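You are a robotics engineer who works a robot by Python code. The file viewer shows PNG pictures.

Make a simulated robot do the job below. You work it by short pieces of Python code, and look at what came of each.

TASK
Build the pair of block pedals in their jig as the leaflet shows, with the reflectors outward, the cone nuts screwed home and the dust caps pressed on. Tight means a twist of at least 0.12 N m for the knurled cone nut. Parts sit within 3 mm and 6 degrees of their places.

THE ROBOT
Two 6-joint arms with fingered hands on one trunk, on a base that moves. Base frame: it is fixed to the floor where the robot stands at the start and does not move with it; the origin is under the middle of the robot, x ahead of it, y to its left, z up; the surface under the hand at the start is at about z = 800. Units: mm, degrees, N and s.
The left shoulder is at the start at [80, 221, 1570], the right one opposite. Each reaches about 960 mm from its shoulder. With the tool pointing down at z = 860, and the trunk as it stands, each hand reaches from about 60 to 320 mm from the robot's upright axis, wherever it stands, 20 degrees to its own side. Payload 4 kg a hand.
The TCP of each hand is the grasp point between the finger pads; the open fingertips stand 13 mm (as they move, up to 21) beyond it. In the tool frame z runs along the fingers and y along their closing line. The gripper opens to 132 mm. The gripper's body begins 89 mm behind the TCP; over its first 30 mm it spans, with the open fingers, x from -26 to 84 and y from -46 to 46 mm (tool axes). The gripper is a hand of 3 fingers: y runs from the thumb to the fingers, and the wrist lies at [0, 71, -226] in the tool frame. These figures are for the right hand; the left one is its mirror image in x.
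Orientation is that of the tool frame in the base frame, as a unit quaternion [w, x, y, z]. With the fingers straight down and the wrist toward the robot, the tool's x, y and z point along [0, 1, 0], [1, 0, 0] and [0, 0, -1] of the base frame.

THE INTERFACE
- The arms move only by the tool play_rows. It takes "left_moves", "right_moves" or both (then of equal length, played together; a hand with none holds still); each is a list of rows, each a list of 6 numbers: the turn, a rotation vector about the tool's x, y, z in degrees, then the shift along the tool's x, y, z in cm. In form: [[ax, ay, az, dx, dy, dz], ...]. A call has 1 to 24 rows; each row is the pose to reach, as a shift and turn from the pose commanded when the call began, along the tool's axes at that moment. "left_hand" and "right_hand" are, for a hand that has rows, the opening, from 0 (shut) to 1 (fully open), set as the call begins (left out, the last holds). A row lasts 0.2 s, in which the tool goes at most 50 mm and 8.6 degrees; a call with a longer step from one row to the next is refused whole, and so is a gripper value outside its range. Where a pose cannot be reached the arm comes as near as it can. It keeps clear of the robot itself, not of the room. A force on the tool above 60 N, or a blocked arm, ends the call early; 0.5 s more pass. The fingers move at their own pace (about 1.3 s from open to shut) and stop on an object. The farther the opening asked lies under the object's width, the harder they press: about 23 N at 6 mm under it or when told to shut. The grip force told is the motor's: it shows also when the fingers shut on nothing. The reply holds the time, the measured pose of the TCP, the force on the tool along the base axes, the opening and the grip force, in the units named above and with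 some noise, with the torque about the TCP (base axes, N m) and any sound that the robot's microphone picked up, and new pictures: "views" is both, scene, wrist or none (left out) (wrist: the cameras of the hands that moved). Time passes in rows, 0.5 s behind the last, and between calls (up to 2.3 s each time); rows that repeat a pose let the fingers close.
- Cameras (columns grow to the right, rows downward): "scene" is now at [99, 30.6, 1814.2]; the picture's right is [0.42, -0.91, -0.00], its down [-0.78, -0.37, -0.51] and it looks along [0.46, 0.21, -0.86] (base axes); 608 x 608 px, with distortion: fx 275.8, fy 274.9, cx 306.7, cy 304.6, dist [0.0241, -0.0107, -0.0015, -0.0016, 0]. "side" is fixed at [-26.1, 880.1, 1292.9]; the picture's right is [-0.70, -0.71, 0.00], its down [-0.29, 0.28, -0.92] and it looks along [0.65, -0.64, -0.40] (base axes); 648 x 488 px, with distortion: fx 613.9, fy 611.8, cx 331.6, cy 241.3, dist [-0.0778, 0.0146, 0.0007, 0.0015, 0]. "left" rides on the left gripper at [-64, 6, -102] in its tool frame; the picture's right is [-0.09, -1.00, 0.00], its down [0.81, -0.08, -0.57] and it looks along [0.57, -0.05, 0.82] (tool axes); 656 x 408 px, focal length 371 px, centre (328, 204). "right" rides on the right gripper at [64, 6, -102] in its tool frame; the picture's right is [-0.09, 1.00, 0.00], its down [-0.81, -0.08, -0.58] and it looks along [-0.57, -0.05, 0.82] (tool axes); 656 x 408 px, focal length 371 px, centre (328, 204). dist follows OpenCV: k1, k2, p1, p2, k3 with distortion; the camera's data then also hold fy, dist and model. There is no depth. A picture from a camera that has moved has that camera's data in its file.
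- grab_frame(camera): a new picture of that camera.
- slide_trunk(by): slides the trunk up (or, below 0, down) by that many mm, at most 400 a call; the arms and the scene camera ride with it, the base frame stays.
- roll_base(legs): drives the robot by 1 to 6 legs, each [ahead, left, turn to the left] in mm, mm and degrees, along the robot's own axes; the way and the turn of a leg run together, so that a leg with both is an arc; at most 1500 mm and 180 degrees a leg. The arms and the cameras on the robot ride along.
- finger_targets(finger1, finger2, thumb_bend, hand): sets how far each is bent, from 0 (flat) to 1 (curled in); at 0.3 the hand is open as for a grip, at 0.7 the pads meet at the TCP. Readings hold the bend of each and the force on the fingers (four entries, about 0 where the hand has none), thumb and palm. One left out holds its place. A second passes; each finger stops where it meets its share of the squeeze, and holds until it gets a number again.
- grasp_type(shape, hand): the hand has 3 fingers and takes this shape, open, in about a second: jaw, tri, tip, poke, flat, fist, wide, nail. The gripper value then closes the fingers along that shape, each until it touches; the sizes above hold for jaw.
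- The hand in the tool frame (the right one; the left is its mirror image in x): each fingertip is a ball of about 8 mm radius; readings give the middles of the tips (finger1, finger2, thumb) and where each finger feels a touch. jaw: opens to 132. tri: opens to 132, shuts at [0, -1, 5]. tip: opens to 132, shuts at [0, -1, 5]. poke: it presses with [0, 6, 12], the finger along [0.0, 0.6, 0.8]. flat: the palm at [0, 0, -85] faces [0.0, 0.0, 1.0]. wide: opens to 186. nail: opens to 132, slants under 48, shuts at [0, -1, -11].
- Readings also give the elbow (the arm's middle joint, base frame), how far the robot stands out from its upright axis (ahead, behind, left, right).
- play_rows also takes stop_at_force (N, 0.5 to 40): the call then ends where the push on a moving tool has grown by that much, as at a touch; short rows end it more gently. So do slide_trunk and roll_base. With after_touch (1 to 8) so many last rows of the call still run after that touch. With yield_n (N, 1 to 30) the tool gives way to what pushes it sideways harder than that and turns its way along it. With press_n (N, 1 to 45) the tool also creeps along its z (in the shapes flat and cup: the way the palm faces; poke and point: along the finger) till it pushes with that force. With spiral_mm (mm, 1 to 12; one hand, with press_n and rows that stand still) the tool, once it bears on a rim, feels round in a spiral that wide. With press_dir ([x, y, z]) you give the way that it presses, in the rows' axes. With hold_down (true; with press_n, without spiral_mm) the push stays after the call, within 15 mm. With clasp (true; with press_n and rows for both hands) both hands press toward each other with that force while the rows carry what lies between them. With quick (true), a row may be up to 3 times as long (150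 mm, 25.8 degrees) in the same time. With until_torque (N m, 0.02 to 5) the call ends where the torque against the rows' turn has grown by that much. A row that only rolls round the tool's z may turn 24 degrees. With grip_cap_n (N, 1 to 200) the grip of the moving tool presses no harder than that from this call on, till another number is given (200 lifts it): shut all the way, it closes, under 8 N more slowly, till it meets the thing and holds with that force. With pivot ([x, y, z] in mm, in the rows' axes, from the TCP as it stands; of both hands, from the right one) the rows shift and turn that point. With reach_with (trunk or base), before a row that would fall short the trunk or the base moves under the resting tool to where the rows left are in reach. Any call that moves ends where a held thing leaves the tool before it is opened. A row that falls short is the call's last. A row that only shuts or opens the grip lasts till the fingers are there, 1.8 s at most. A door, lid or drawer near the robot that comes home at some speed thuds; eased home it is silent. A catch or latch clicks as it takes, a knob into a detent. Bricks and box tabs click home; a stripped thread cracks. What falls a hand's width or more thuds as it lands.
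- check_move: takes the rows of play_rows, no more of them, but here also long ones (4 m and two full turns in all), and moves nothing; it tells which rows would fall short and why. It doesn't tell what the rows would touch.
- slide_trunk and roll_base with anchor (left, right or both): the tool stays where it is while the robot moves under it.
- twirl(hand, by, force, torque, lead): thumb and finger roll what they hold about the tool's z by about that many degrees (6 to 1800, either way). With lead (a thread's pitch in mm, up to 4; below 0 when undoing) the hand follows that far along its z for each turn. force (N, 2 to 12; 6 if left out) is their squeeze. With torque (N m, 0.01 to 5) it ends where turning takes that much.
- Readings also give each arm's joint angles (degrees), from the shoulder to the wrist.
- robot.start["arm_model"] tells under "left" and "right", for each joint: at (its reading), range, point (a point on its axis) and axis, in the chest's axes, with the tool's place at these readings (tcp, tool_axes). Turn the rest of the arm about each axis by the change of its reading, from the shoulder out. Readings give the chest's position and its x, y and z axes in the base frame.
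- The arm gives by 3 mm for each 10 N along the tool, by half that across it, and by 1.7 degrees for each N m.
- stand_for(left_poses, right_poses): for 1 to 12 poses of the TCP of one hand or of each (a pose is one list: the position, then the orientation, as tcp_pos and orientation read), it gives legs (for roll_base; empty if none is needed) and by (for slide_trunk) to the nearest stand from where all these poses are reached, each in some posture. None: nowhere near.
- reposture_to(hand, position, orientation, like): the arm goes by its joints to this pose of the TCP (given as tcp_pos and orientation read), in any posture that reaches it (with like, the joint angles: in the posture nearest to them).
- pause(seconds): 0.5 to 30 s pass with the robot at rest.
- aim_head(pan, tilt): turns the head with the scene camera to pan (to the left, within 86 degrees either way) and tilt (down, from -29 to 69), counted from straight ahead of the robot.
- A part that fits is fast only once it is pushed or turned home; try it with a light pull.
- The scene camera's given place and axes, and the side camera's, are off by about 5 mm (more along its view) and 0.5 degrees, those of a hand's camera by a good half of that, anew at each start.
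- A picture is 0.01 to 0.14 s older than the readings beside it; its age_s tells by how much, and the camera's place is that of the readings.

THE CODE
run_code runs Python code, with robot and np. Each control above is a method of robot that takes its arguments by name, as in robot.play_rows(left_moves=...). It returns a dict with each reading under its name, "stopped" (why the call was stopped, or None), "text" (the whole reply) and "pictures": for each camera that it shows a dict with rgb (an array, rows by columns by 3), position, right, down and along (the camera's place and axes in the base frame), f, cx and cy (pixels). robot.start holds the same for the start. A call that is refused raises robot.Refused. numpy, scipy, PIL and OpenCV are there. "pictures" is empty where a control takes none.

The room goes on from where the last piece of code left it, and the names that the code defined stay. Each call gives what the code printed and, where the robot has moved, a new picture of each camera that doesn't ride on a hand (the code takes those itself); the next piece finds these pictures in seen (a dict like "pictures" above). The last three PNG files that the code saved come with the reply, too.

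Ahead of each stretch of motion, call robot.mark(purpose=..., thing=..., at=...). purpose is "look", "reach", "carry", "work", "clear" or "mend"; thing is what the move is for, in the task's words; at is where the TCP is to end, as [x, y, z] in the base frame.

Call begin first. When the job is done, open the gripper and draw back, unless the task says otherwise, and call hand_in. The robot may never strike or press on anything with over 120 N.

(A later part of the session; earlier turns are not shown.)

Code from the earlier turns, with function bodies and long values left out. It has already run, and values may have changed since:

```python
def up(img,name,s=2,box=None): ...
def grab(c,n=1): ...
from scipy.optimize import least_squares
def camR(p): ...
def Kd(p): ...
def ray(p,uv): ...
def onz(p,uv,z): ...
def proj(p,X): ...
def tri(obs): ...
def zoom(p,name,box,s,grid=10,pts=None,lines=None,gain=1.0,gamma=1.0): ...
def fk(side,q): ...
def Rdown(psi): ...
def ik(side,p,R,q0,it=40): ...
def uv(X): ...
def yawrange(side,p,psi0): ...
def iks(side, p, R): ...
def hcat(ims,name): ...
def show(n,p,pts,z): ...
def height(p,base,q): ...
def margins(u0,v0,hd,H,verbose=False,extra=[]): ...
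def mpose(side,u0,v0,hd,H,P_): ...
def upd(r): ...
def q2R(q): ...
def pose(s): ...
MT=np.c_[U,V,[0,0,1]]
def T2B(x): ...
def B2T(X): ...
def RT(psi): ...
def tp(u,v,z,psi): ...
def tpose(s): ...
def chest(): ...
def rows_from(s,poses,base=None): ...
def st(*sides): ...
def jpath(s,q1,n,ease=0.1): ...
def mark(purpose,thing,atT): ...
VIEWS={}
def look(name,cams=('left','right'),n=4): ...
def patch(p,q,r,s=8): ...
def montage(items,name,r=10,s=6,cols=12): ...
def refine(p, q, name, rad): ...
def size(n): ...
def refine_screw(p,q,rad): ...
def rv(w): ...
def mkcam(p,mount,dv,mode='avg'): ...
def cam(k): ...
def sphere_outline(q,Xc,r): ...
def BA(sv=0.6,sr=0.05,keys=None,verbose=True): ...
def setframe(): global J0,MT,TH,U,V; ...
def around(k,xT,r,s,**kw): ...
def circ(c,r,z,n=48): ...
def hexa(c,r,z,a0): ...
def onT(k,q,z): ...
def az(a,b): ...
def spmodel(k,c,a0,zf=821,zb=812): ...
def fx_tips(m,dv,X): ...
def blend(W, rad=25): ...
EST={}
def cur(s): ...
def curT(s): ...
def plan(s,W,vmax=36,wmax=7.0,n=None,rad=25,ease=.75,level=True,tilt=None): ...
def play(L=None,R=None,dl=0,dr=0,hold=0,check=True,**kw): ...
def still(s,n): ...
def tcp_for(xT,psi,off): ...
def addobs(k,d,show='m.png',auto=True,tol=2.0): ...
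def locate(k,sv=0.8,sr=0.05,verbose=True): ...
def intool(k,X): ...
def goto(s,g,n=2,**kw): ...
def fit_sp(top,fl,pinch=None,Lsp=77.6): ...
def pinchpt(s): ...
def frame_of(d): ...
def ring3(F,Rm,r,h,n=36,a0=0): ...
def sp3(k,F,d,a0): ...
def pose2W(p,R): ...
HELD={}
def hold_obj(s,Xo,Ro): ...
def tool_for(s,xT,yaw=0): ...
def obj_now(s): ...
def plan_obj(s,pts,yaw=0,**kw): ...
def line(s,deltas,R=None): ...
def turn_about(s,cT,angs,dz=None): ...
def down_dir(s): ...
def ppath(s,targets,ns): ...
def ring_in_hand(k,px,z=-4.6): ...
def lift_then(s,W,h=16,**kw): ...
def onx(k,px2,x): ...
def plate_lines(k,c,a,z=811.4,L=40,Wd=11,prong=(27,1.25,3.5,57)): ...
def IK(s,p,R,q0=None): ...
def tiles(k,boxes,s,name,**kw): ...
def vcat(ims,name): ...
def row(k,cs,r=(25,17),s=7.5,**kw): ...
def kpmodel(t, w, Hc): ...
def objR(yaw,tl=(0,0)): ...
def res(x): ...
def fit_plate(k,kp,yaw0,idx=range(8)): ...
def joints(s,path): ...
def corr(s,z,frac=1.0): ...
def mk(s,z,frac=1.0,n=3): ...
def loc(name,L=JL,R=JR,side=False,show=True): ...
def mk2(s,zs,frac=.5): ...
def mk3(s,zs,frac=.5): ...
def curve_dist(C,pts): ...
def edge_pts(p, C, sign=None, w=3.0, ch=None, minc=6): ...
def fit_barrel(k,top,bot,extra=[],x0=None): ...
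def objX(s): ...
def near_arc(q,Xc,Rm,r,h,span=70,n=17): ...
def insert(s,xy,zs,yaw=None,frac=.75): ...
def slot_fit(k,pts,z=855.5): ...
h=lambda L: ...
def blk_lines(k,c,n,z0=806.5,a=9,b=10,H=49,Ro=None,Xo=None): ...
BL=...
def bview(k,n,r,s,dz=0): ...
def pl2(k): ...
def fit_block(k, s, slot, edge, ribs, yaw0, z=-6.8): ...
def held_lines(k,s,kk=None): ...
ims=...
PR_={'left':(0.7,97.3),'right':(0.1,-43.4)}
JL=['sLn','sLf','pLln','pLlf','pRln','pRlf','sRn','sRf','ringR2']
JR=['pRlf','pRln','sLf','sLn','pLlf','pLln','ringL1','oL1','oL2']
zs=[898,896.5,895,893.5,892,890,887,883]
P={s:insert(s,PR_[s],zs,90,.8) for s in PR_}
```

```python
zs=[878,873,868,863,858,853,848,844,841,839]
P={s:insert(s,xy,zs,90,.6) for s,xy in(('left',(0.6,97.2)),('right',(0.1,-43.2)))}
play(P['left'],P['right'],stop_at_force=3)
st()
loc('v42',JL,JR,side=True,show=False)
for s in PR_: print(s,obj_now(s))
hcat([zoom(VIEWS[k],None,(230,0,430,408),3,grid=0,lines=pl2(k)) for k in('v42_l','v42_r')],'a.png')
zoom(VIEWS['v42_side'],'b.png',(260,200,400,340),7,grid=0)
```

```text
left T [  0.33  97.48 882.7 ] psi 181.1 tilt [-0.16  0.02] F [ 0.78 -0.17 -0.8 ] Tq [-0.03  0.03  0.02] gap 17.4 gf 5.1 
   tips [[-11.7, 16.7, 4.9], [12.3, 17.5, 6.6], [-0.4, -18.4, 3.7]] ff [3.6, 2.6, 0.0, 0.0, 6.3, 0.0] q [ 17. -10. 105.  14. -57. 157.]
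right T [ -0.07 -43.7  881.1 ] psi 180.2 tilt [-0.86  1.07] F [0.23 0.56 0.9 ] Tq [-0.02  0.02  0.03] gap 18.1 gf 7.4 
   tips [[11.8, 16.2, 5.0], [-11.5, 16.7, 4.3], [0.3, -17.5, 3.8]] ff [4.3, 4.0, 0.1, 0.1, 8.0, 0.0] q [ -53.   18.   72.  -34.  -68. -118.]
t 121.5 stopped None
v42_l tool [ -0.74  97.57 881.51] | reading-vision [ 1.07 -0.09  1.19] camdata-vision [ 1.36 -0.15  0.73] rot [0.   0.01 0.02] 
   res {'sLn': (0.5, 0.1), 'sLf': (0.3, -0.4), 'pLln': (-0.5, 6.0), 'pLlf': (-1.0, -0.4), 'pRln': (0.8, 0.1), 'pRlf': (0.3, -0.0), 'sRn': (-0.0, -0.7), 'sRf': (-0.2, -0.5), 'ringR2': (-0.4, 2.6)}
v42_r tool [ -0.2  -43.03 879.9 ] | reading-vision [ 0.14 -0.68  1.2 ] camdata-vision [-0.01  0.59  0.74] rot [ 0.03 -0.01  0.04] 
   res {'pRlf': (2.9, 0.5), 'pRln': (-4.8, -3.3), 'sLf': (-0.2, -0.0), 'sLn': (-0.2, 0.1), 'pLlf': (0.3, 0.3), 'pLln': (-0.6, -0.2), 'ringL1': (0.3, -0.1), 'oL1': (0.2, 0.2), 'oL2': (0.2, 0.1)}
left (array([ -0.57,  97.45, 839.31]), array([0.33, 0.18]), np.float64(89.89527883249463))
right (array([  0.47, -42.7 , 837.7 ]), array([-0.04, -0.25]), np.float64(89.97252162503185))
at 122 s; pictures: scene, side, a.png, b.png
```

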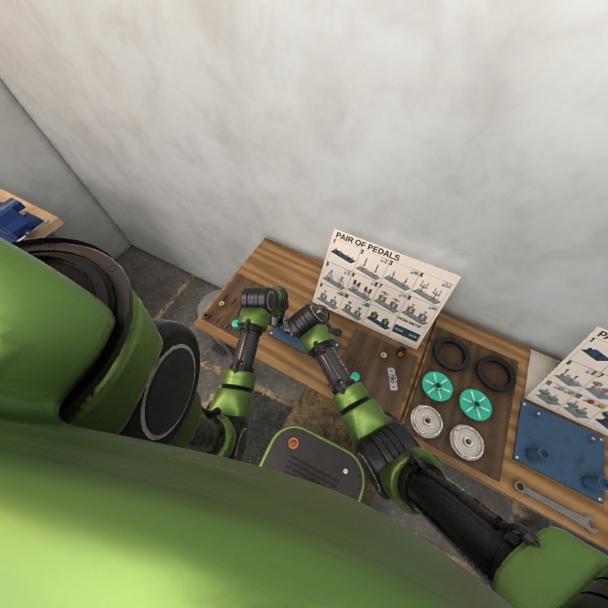

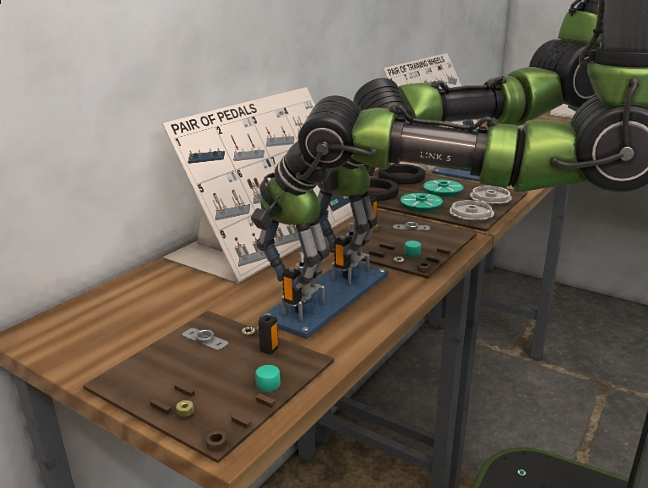

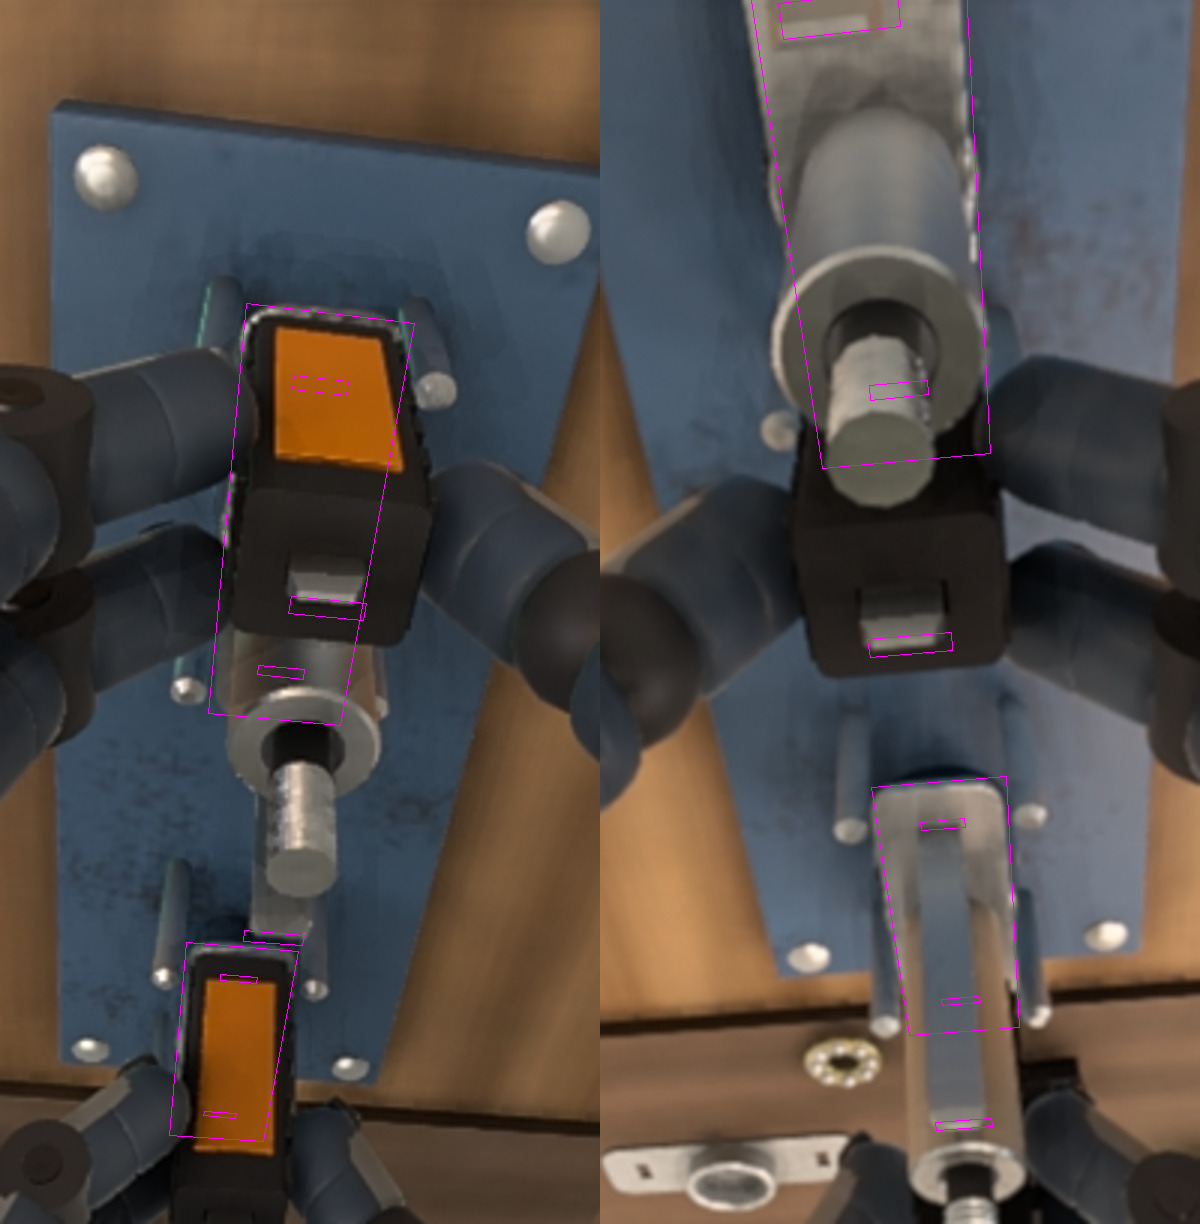

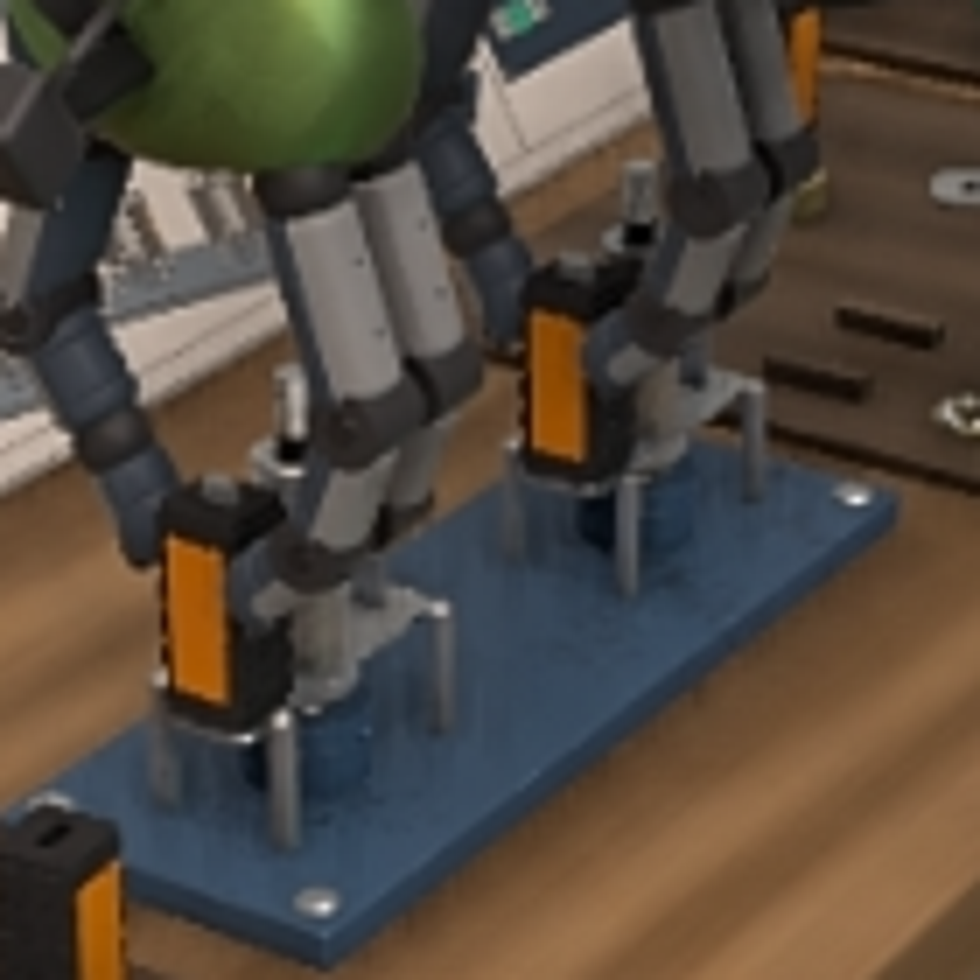

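```python
BL['R2']=(np.array([108.5,-326.]),180)
gL=tcp_for((*BL['LB'][0],882),98,(0,0.6,0)); gR=tcp_for((*BL['R2'][0],882),91,(0,0.6,0))
cl,cr=curT('left'),curT('right')
PL=plan('left',[(cl[0],cl[1],935,cl[3]),(-14,160,928,130),(gL[0],gL[1],902,102),gL],n=17,rad=22)
PR=plan('right',[(cr[0],cr[1],945,cr[3]),(40,-170,940,140),(gR[0]-5,gR[1]+8,908,97),gR],n=17,rad=30)
for P in(PL,PR): print(np.round([[*B2T(p),np.degrees(np.arctan2((MT.T@R)[1,1],(MT.T@R)[0,1]))] for p,R in P]))
print(np.round(joints('left',PL)[[0,-1]]),np.round(joints('right',PR)[[0,-5,-3,-1]]))
```

```text
[[  -1.   98.  886. -179.]
 [  -1.   98.  900. -179.]
 [  -1.   99.  922. -180.]
 [  -3.  106.  931.  174.]
 [  -4.  115.  933.  167.]
 [  -6.  123.  932.  160.]
 [  -8.  132.  931.  153.]
 [ -10.  140.  930.  146.]
 [ -12.  148.  929.  139.]
 [ -13.  156.  926.  132.]
 [ -15.  163.  922.  126.]
 [ -17.  169.  917.  119.]
 [ -19.  174.  911.  112.]
 [ -20.  179.  904.  106.]
 [ -21.  181.  896.  101.]
 [ -21.  182.  886.   99.]
 [ -21.  182.  882.   98.]]
[[  -0.  -43.  886. -180.]
 [  -0.  -43.  905. -180.]
 [   1.  -48.  935.  179.]
 [   8.  -70.  944.  172.]
 [  15.  -92.  943.  165.]
 [  22. -115.  942.  158.]
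 [  29. -137.  941.  151.]
 [  37. -159.  940.  144.]
 [  45. -182.  937.  137.]
 [  55. -206.  932.  130.]
 [  66. -230.  927.  123.]
 [  76. -255.  922.  116.]
 [  86. -279.  917.  109.]
 [  97. -303.  911.  102.]
 [ 104. -319.  901.   96.]
 [ 108. -325.  887.   92.]
 [ 109. -327.  882.   91.]]
[[  17.  -10.  105.   14.  -58.  157.    1.]
 [  35.    8.   86.   37. -112.   68.    1.]] [[ -53.   18.   73.  -33.  -69. -118.    1.]
 [ -28.   15.   82.  -40. -103.  -85.    1.]
 [ -22.   17.   76.  -39. -105.  -77.    1.]
 [ -21.   18.   71.  -38. -104.  -72.    1.]]
at 122 s; pictures: none, as the robot has not moved
```

```python
mark('reach','rubber blocks',gL)
play(PL,PR,dl=2,dr=2,left_hand=.3,right_hand=.3)
st()
look('v43',['left','right','side'])
ims=[]
for k,b in(('v43_l','LB'),('v43_r','R2')):
    ims.append(zoom(VIEWS[k],None,(0,0,656,408),2,grid=0,lines=blk_lines(k,*BL[b])))
vcat(ims,'a.png')
zoom(VIEWS['v43_side'],'b.png',(260,200,400,340),7,grid=0)
```

```text
left T [-21.15 181.72 882.6 ] psi 98.3 tilt [0.13 0.34] F [-0.9   0.09  0.6 ] Tq [ 0.03 -0.03 -0.01] gap 37.9 gf 0.1 
   tips [[-12.1, 27.7, 5.0], [11.6, 27.8, 5.7], [0.5, -29.7, 4.3]] ff [0.1, 0.0, 0.0, 0.1, 0.0, 0.0] q [  35.    7.   87.   37. -111.   68.]
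right T [ 109.52 -327.3   883.9 ] psi 91.3 tilt [-0.13 -0.1 ] F [-0.12  0.85 -0.8 ] Tq [-0.   -0.02 -0.01] gap 39.7 gf 0.1 
   tips [[12.3, 27.7, 4.7], [-11.9, 27.8, 4.9], [0.2, -28.4, 4.0]] ff [0.0, 0.1, 0.1, 0.1, 0.1, 0.0] q [ -21.   18.   72.  -38. -104.  -72.]
t 126.8 stopped None
at 127 s; pictures: scene, side, a.png, b.png
```

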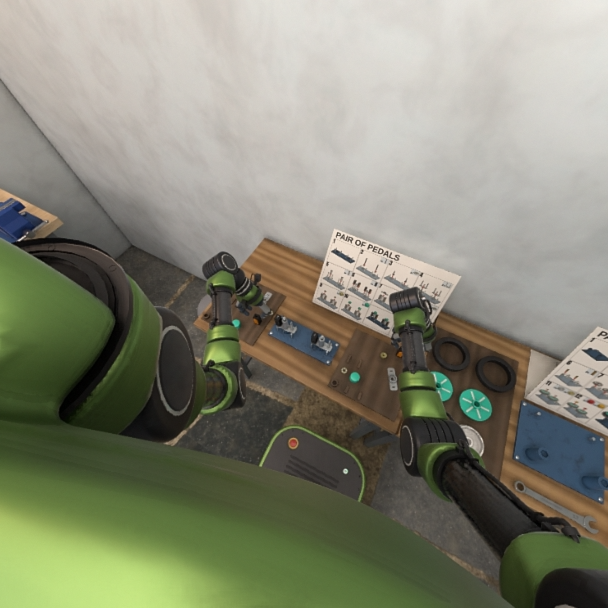

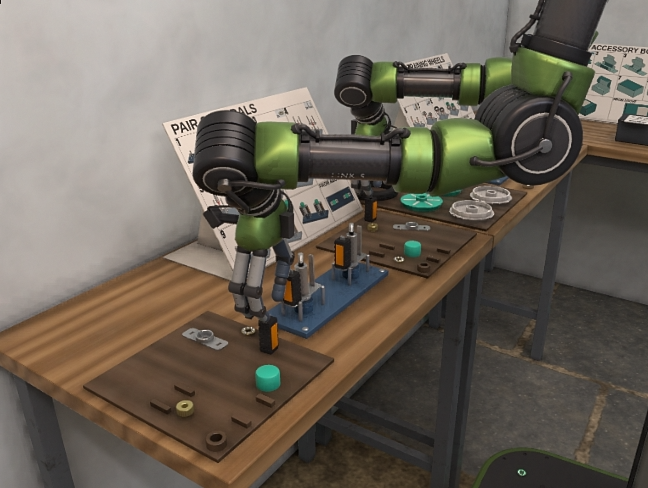

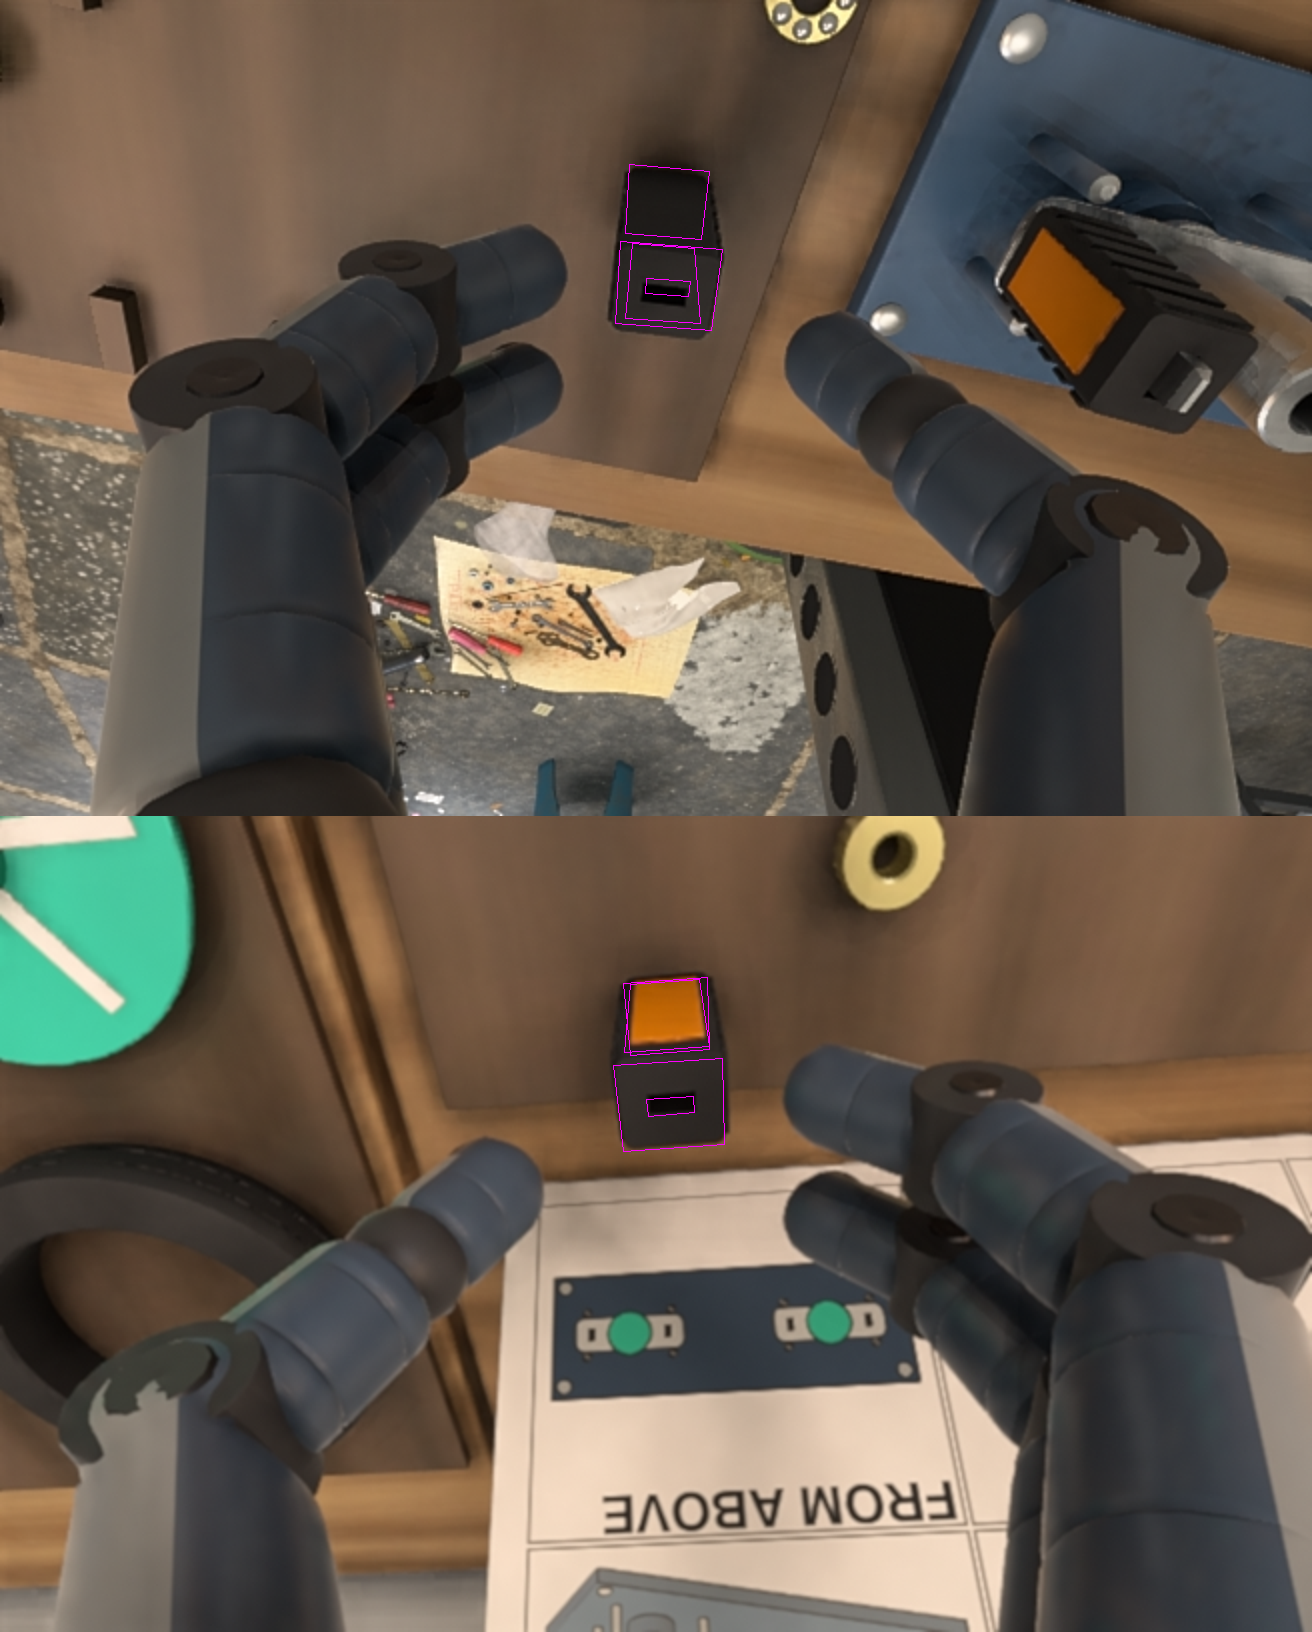

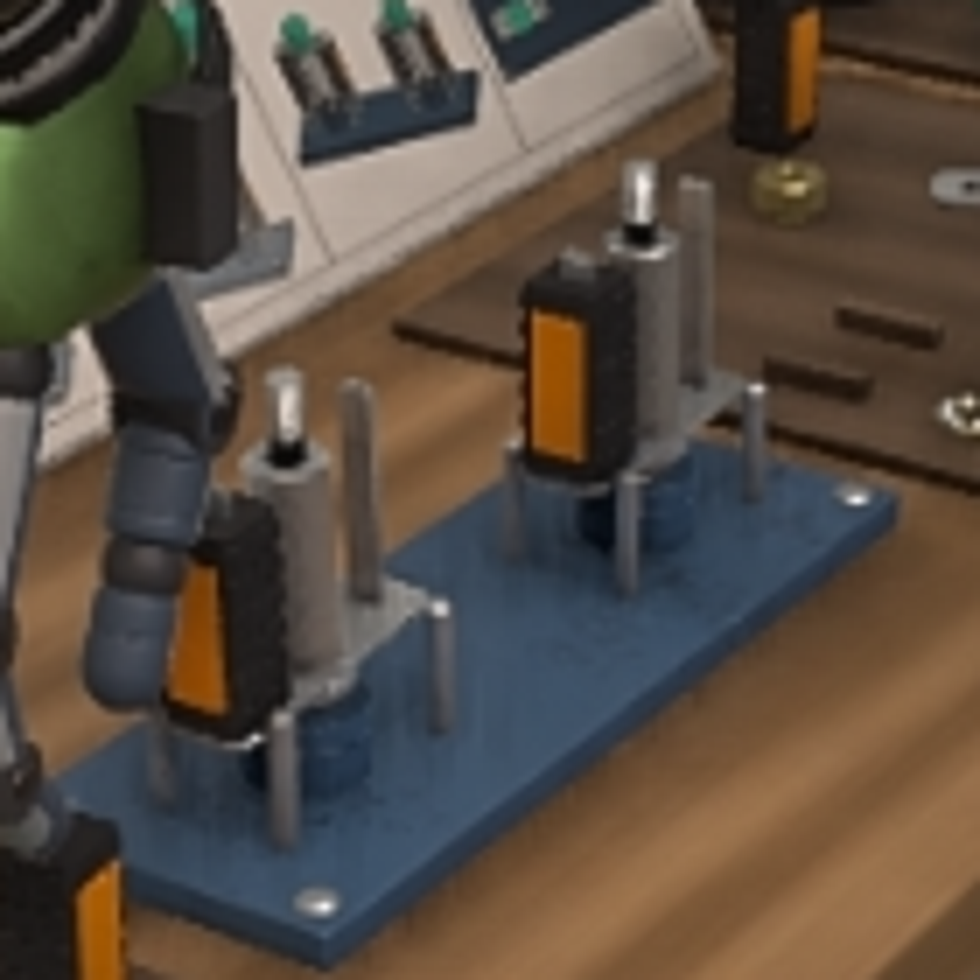

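```python
it=addobs('v43_l',{'sLf':(1023,38),'sLn':(888,319),'pLlf':(1104,187),'bLB':(665,293)}); locate('v43_l')
it+=addobs('v43_r',{'nutR':(893,853-816)}); locate('v43_r')
montage(it,'m.png',r=14,s=3.5,cols=13)
ims=[]
for k,b in(('v43_l','LB'),('v43_r','R2')):
    c=proj(cam(k),T2B([*BL[b][0],845]))
    ims.append(zoom(VIEWS[k],None,(c[0]-45,c[1]-55,c[0]+45,c[1]+55),7,gamma=.6,lines=blk_lines(k,*BL[b])))
    print(intool(k,T2B([*BL[b][0],855.5])))
hcat(ims,'a.png')
```

```text
v43_l tool [-20.56 181.08 880.62] | reading-vision [-0.59  0.64  1.98] camdata-vision [-1.15  0.23  0.91] rot [-0.01 -0.01 -0.02] 
   res {'sLf': (0.5, -0.8), 'sLn': (0.1, 0.2), 'pLlf': (-1.9, 1.9), 'bLB': (0.2, -0.5)}
v43_r tool [ 110.55 -326.98  883.95] | reading-vision [-1.03 -0.32 -0.05] camdata-vision [-1.64 -0.27 -0.46] rot [ 0. -0. -0.] 
   res {'nutR': (0.0, 0.1)}
[ 0.46  1.42 25.12]
[ 1.98  0.99 28.46]
at 127 s; pictures: m.png, a.png
```

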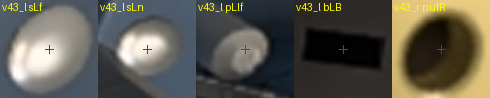

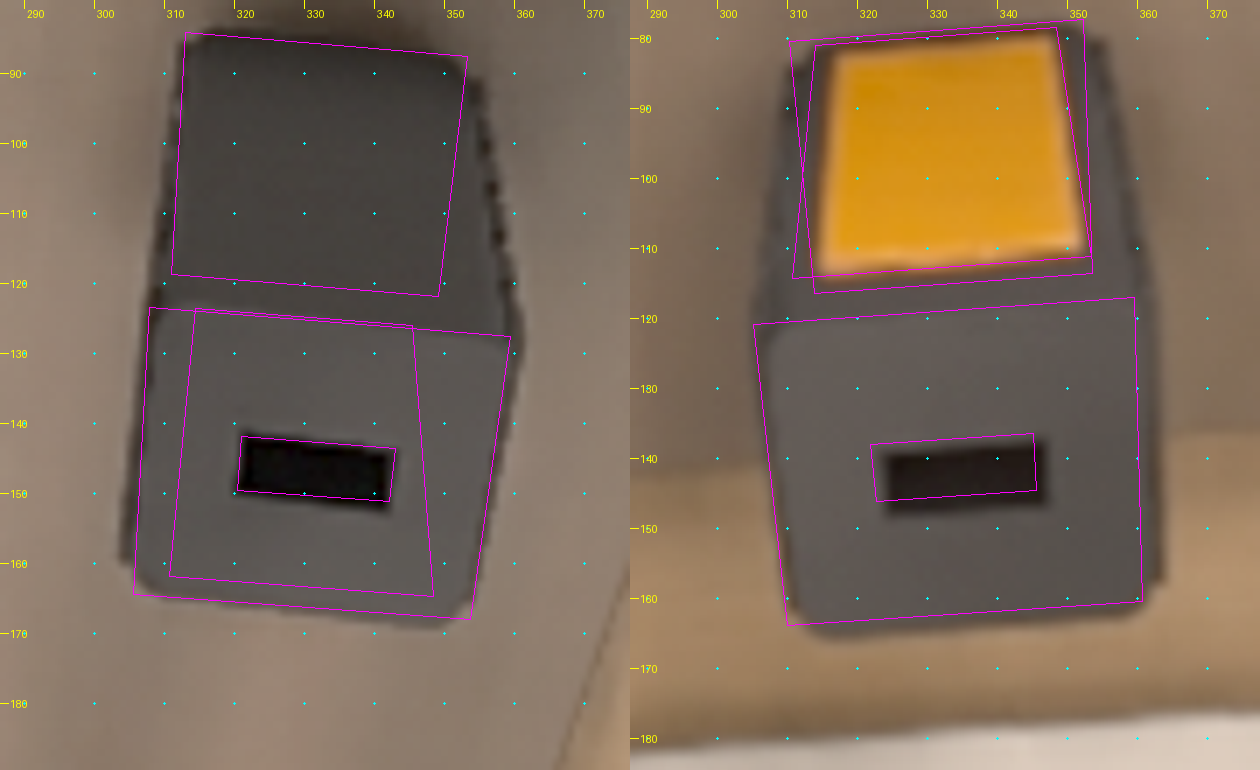

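```python
print(onT('v43_r',np.array([335.5,143.2]),855.5))
BL['R2']=(onT('v43_r',np.array([335.5,143.2]),855.5)[:2],180.5); BL['LB']=(np.array([-21.3,182.5]),187.5)
gL=tcp_for((*BL['LB'][0],849),97.5,(0,0.5,0)); gR=tcp_for((*BL['R2'][0],848.5),90.5,(0,0.3,0))
for s,g in(('left',gL),('right',gR)):
    c=curT(s); g[:2]=c[:2]+(g[:2]-c[:2])*.75
mark('reach','rubber blocks',gL)
play(goto('left',gL,4),goto('right',gR,4),left_hand=.26,right_hand=.26)
look('v44')
ims=[]
for k,b in(('v44_l','LB'),('v44_r','R2')):
    ims.append(zoom(VIEWS[k],None,(270,98,400,222),5,gamma=.55))
hcat(ims,'a.png'); st()
def slot_in_tool(k,px,z=-6.8):
    q=cam(k); t,R=q['tool']; o=R.T@(q['position']-t); d=R.T@ray(q,np.array(px,float)); return o+d*(z-o[2])/d[2]
```

```text
[ 109.34 -325.42  855.5 ]
left T [-20.84 181.24 852.2 ] psi 97.3 tilt [0.   0.11] F [0.09 0.39 0.6 ] Tq [-0.   -0.02  0.03] gap 35.0 gf 0.0 
   tips [[-11.9, 24.8, 4.8], [11.8, 24.2, 5.0], [0.6, -26.5, 3.9]] ff [0.0, 0.1, 0.0, 0.0, 0.0, 0.0] q [  35.    8.   80.   35. -108.   64.]
right T [ 109.69 -325.6   850.  ] psi 90.5 tilt [0.13 0.1 ] F [-0.45 -0.21  0.3 ] Tq [ 0.    0.01 -0.02] gap 32.5 gf 0.0 
   tips [[12.2, 25.0, 6.4], [-11.7, 24.8, 6.8], [-0.2, -27.4, 5.4]] ff [0.1, 0.0, 0.0, 0.0, 0.0, 0.0] q [-21.  19.  64. -37. -99. -68.]
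t 128.0 stopped None
at 128 s; pictures: scene, side, a.png
```

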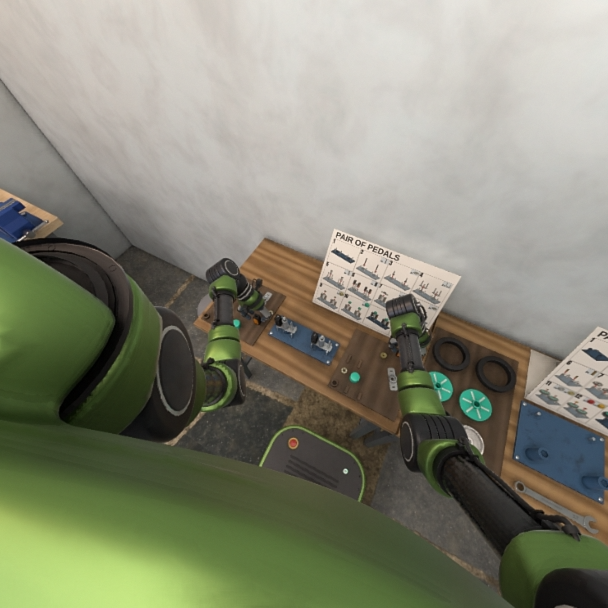

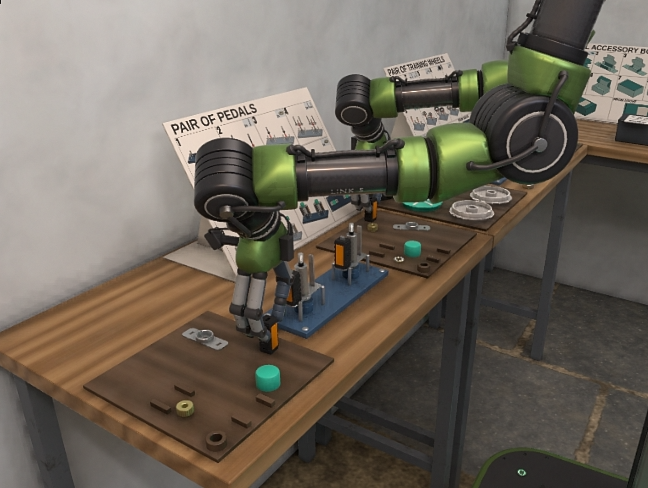

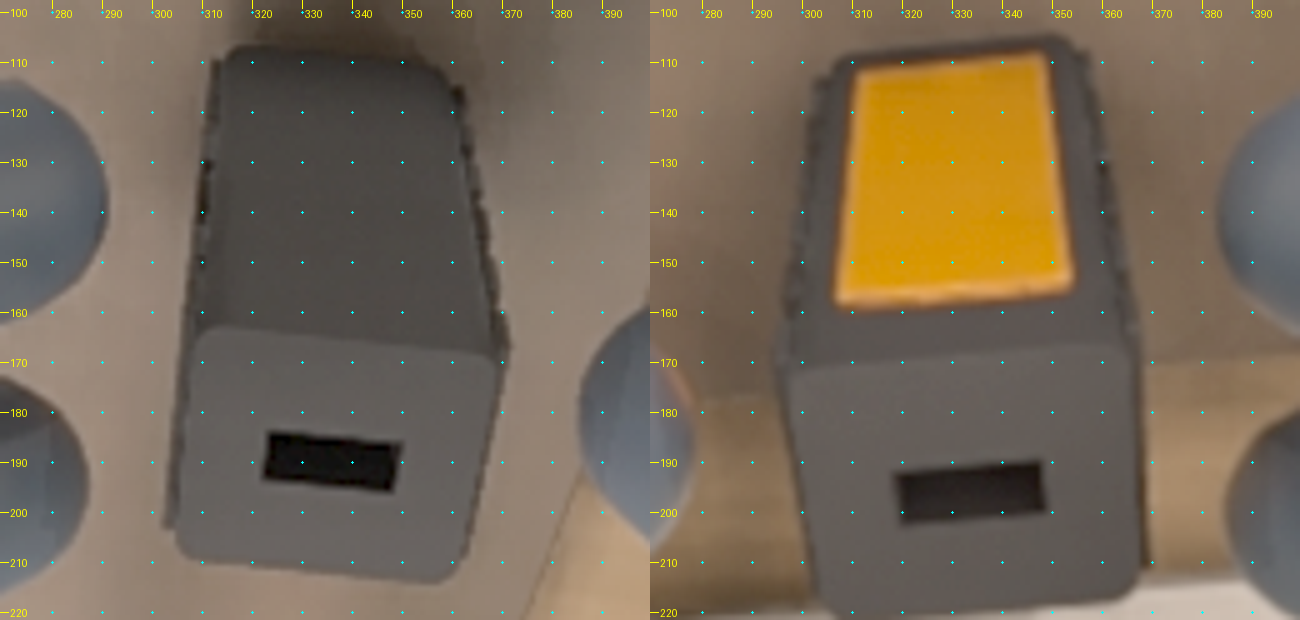

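```python
EST.clear()
play(still('left',4),still('right',4),left_hand=0,right_hand=0,grip_cap_n=7.5)
st(); look('v45')
hcat([zoom(VIEWS[k],None,(270,98,400,222),5,gamma=.55) for k in('v45_l','v45_r')],'a.png')
gL=(0,46,968,180); gR=(0,-94.5,968,180)
cl,cr=curT('left'),curT('right')
PL=lift_then('left',[(cl[0],cl[1],880,104),(-18,165,955,135),(-6,85,968,168),gL],n=15,rad=30,h=6)
PR=lift_then('right',[(cr[0]-3,cr[1]+5,890,97),(55,-210,955,138),gR],n=15,rad=35,h=6)
for P in(PL,PR): print(np.round([[*B2T(p),np.degrees(np.arctan2((MT.T@R)[1,1],(MT.T@R)[0,1]))] for p,R in P]))
print(np.round(joints('left',PL)),np.round(joints('right',PR)))
```

```text
left T [-20.82 181.34 852.2 ] psi 97.3 tilt [0.   0.11] F [ 0.85  0.12 -0.3 ] Tq [0.02 0.02 0.02] gap 19.1 gf 7.8 
   tips [[-12.1, 17.5, 4.4], [12.3, 17.1, 5.0], [0.3, -16.1, 3.9]] ff [2.8, 3.2, 0.0, 0.1, 6.1, 0.0] q [  35.    8.   80.   35. -108.   64.]
right T [ 109.69 -325.6   849.8 ] psi 90.5 tilt [0.13 0.1 ] F [0.14 0.17 0.9 ] Tq [-0.01  0.02  0.03] gap 17.7 gf 7.2 
   tips [[11.9, 17.0, 5.6], [-11.8, 15.9, 5.4], [0.6, -16.6, 3.5]] ff [4.1, 3.1, 0.1, 0.0, 7.7, 0.0] q [-21.  19.  64. -37. -99. -68.]
t 129.9 stopped None
[[-21. 181. 858.  97.]
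 [-21. 181. 862.  99.]
 [-21. 181. 873. 102.]
 [-20. 179. 888. 107.]
 [-20. 176. 905. 114.]
 [-19. 172. 922. 121.]
 [-18. 167. 938. 128.]
 [-17. 159. 949. 135.]
 [-15. 146. 957. 142.]
 [-13. 130. 961. 149.]
 [-10. 113. 963. 156.]
 [ -8.  96. 966. 163.]
 [ -5.  77. 968. 170.]
 [ -2.  60. 968. 176.]
 [ -1.  49. 968. 179.]
 [  0.  46. 968. 180.]]
[[ 110. -326.  856.   91.]
 [ 109. -324.  864.   92.]
 [ 106. -318.  885.   97.]
 [  98. -302.  900.  104.]
 [  89. -283.  912.  111.]
 [  80. -264.  923.  118.]
 [  72. -245.  934.  125.]
 [  63. -227.  945.  132.]
 [  54. -207.  952.  139.]
 [  45. -188.  957.  146.]
 [  36. -169.  960.  153.]
 [  26. -150.  962.  160.]
 [  17. -131.  964.  167.]
 [   8. -112.  966.  174.]
 [   2.  -99.  968.  178.]
 [  -0.  -94.  968.  180.]]
[[  35.    8.   81.   36. -109.   65.    1.]
 [  35.    8.   82.   36. -109.   66.    1.]
 [  35.    7.   85.   37. -108.   70.    1.]
 [  36.    6.   89.   39. -107.   77.    1.]
 [  36.    4.   94.   40. -105.   84.    1.]
 [  35.    3.   98.   41. -103.   92.    1.]
 [  35.    2.  102.   41. -100.  100.    1.]
 [  33.   -0.  106.   40.  -97.  107.    1.]
 [  31.   -2.  110.   38.  -92.  115.    1.]
 [  28.   -4.  112.   35.  -87.  123.    1.]
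 [  25.   -6.  115.   30.  -82.  132.    1.]
 [  21.   -8.  117.   25.  -78.  141.    1.]
 [  16.   -9.  118.   19.  -74.  152.    1.]
 [  12.  -10.  119.   13.  -72.  161.    1.]
 [   9.  -10.  120.    9.  -70.  167.    1.]
 [   9.  -10.  120.    8.  -70.  168.    1.]] [[ -21.   19.   65.  -37. -100.  -68.    1.]
 [ -21.   19.   68.  -37. -101.  -70.    1.]
 [ -22.   17.   73.  -39. -102.  -76.    1.]
 [ -24.   16.   78.  -40. -101.  -82.    1.]
 [ -27.   14.   82.  -40. -100.  -87.    1.]
 [ -30.   13.   85.  -40.  -99.  -92.    1.]
 [ -32.   13.   88.  -40.  -98.  -96.    1.]
 [ -35.   12.   90.  -40.  -97. -101.    1.]
 [ -37.   12.   92.  -40.  -95. -105.    1.]
 [ -40.   11.   93.  -39.  -93. -109.    1.]
 [ -42.   11.   94.  -38.  -90. -113.    1.]
 [ -44.   11.   94.  -36.  -88. -117.    1.]
 [ -46.   11.   94.  -35.  -85. -121.    1.]
 [ -48.   12.   94.  -33.  -83. -125.    1.]
 [ -49.   12.   94.  -32.  -81. -128.    1.]
 [ -50.   12.   94.  -31.  -81. -129.    1.]]
at 130 s; pictures: scene, side, a.png
```

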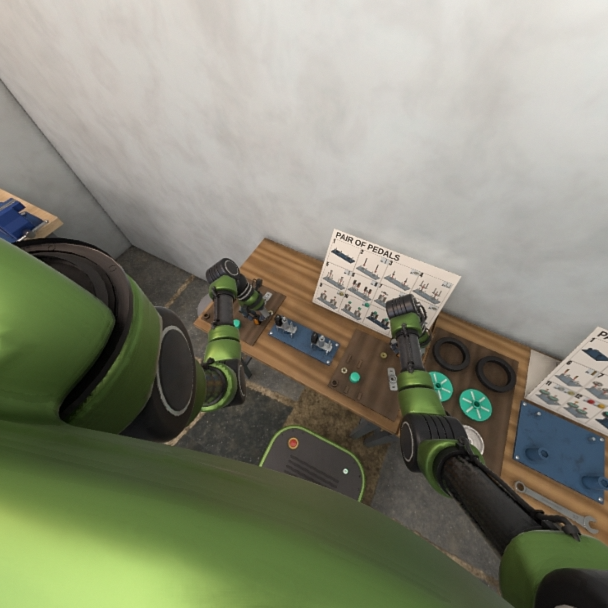

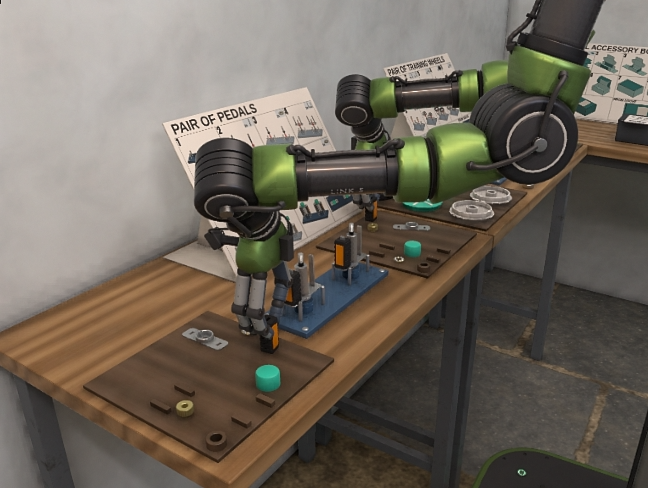

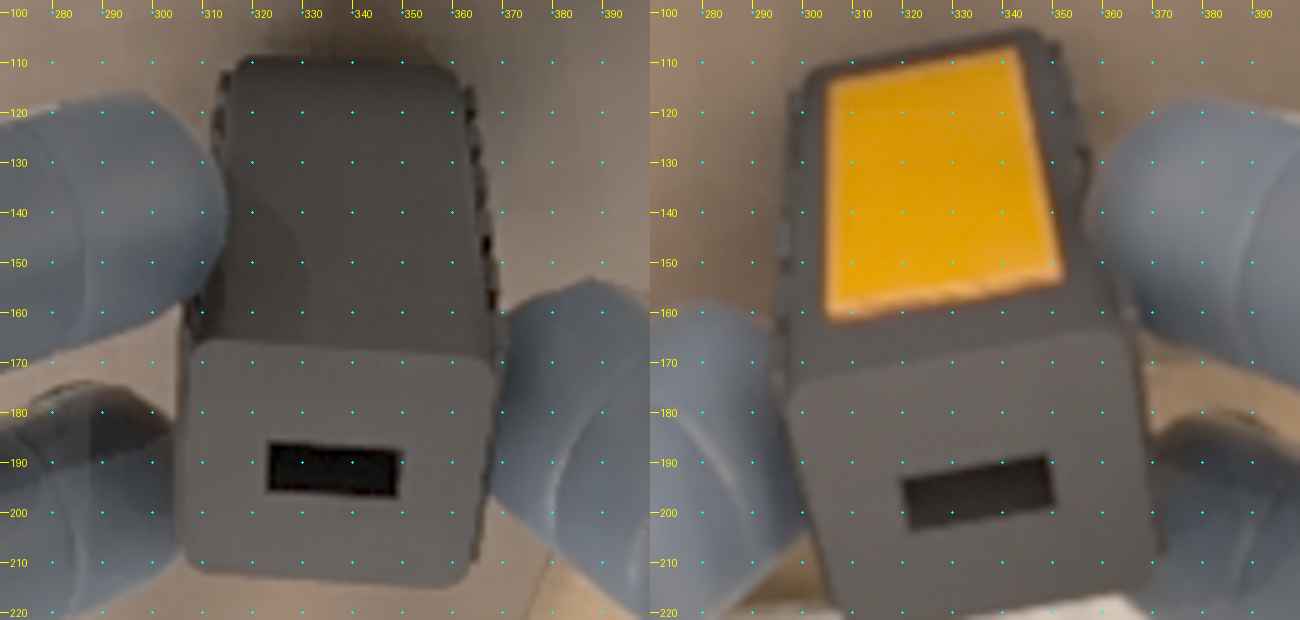

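```python
hcat([zoom(VIEWS[k],None,(290,98,380,222),7,gamma=.55) for k in('v45_l','v45_r')],'a.png')
EST.clear()
fit_block('v45_l','left',[(323.2,185.8),(350,187.5),(349.2,197.3),(323,195.8)],[(320,108.7),(355,110.8)],[(313.5,112),(364.5,114.7)],270,z=-6)
fit_block('v45_r','right',[(319.5,193.3),(349,188.3),(351,198.8),(321.3,203.8)],[(305,110.5),(342,103.8)],[(297,116),(351.5,106)],270,z=-6.8)
hcat([zoom(VIEWS[k],None,(290,98,380,222),7,gamma=.55,lines=held_lines(k,s)) for s,k in(('left','v45_l'),('right','v45_r'))],'a.png')
for s,v in(('left',46),('right',-94.5)): print(pose2W(*tool_for(s,(0,v,926),270)))
```

```text
v45_l top [ 1.45 -0.17 -6.  ] rot [ 1.5  -0.83 -2.76] bottom [ 0.72 -1.44 42.98] res [-0.2 -0.1  0.5 -0.2  0.3  0.2 -0.5  0.1 -0.   0.   0. ]
(array([-21.34, 179.91, 809.22]), array([-1.05,  1.25]), np.float64(-169.88558297535607))
v45_r top [ 0.63  0.86 -6.8 ] rot [ 2.9   1.39 -3.84] bottom [ 1.73 -1.65 42.12] res [-0.2 -0.2  0.1 -0.2 -0.2  0.2  0.4  0.1 -0.  -0.  -0. ]
(array([ 108.06, -327.19,  807.67]), array([1.14, 2.85]), np.float64(-175.68390248844358))
(array([ -0.26,  47.38, 968.99, 177.23]), array([-0.79,  1.52,  0.01]))
(array([  0.56, -93.76, 968.18, 176.19]), array([ 1.49,  2.85, -0.03]))
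at 130 s; pictures: a.png
```

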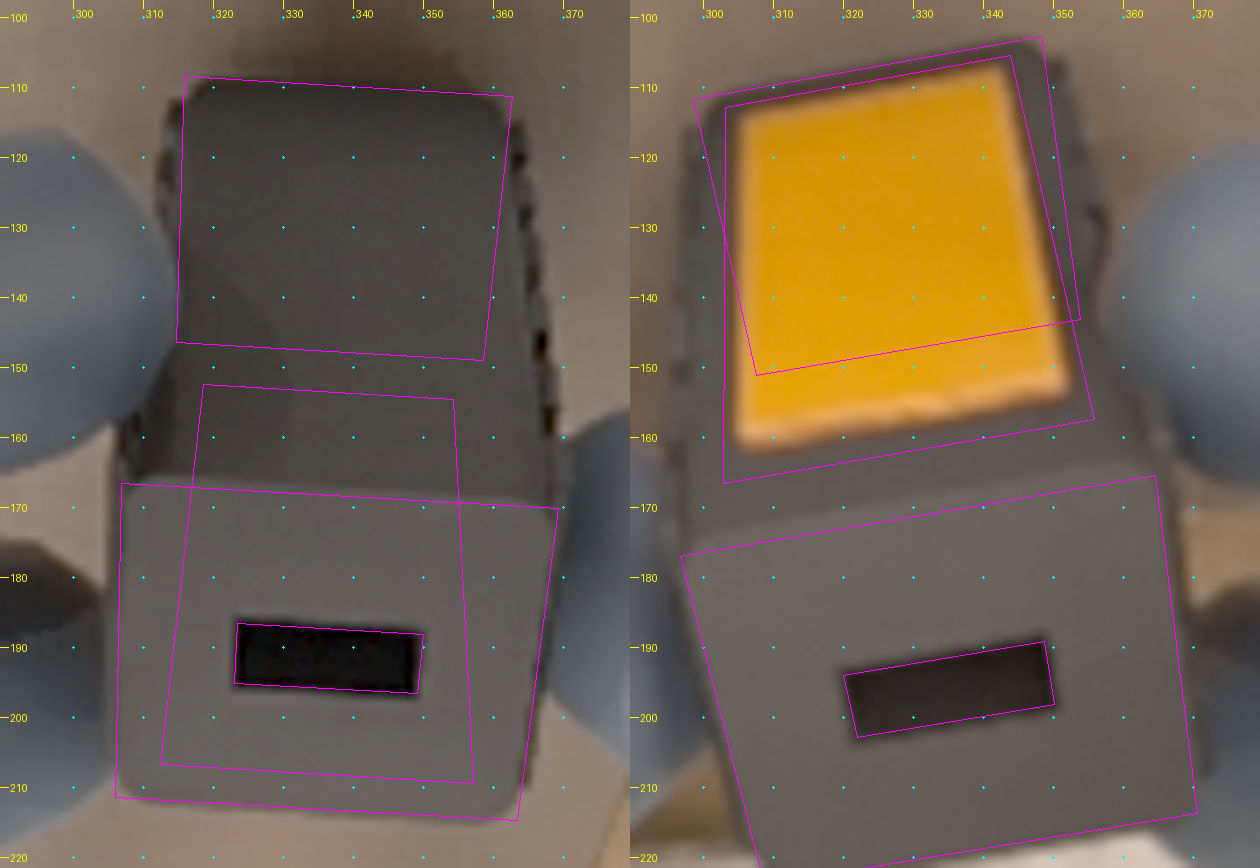

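```python
gL=(-0.3,47,968,177.3); gR=(0.3,-94.5,968,176.2)
PL=lift_then('left',[(cl[0],cl[1],880,104),(-18,165,955,135),(-6,85,968,166),gL],n=15,rad=30,h=6,tilt=np.array([-0.8,1.5,0]))
PR=lift_then('right',[(cr[0]-3,cr[1]+5,890,97),(55,-210,955,136),gR],n=15,rad=35,h=6,tilt=np.array([0,2.8,0]))
mark('carry','rubber blocks',gL)
play(PL,PR)
st()
look('v46',['left','right','side'])
vcat([zoom(VIEWS[k],None,(0,0,656,408),2,grid=0) for k in('v46_l','v46_r')],'a.png')
```

```text
left T [  0.26  48.05 967.5 ] psi 177.3 tilt [-1.36 -1.05] F [ 0.46 -1.64  0.9 ] Tq [-0.02 -0.02  0.01] gap 19.0 gf 7.5 
   tips [[-12.1, 17.5, 4.4], [12.3, 17.1, 5.0], [0.3, -16.1, 3.9]] ff [2.8, 3.3, 0.0, 0.0, 6.1, 0.1] q [ 10.  -9. 119.  11. -72. 165.]
right T [  0.18 -92.59 965.4 ] psi 176.2 tilt [-2.89 -0.16] F [ 0.25 -0.26 -0.1 ] Tq [ 0.02 -0.   -0.01] gap 17.1 gf 7.5 
   tips [[11.3, 16.7, 5.5], [-12.1, 15.1, 4.4], [-0.7, -17.1, 4.0]] ff [4.2, 3.2, 0.1, 0.0, 7.6, 0.0] q [ -49.   14.   92.  -30.  -84. -127.]
t 133.8 stopped None
at 134 s; pictures: scene, side, a.png
```

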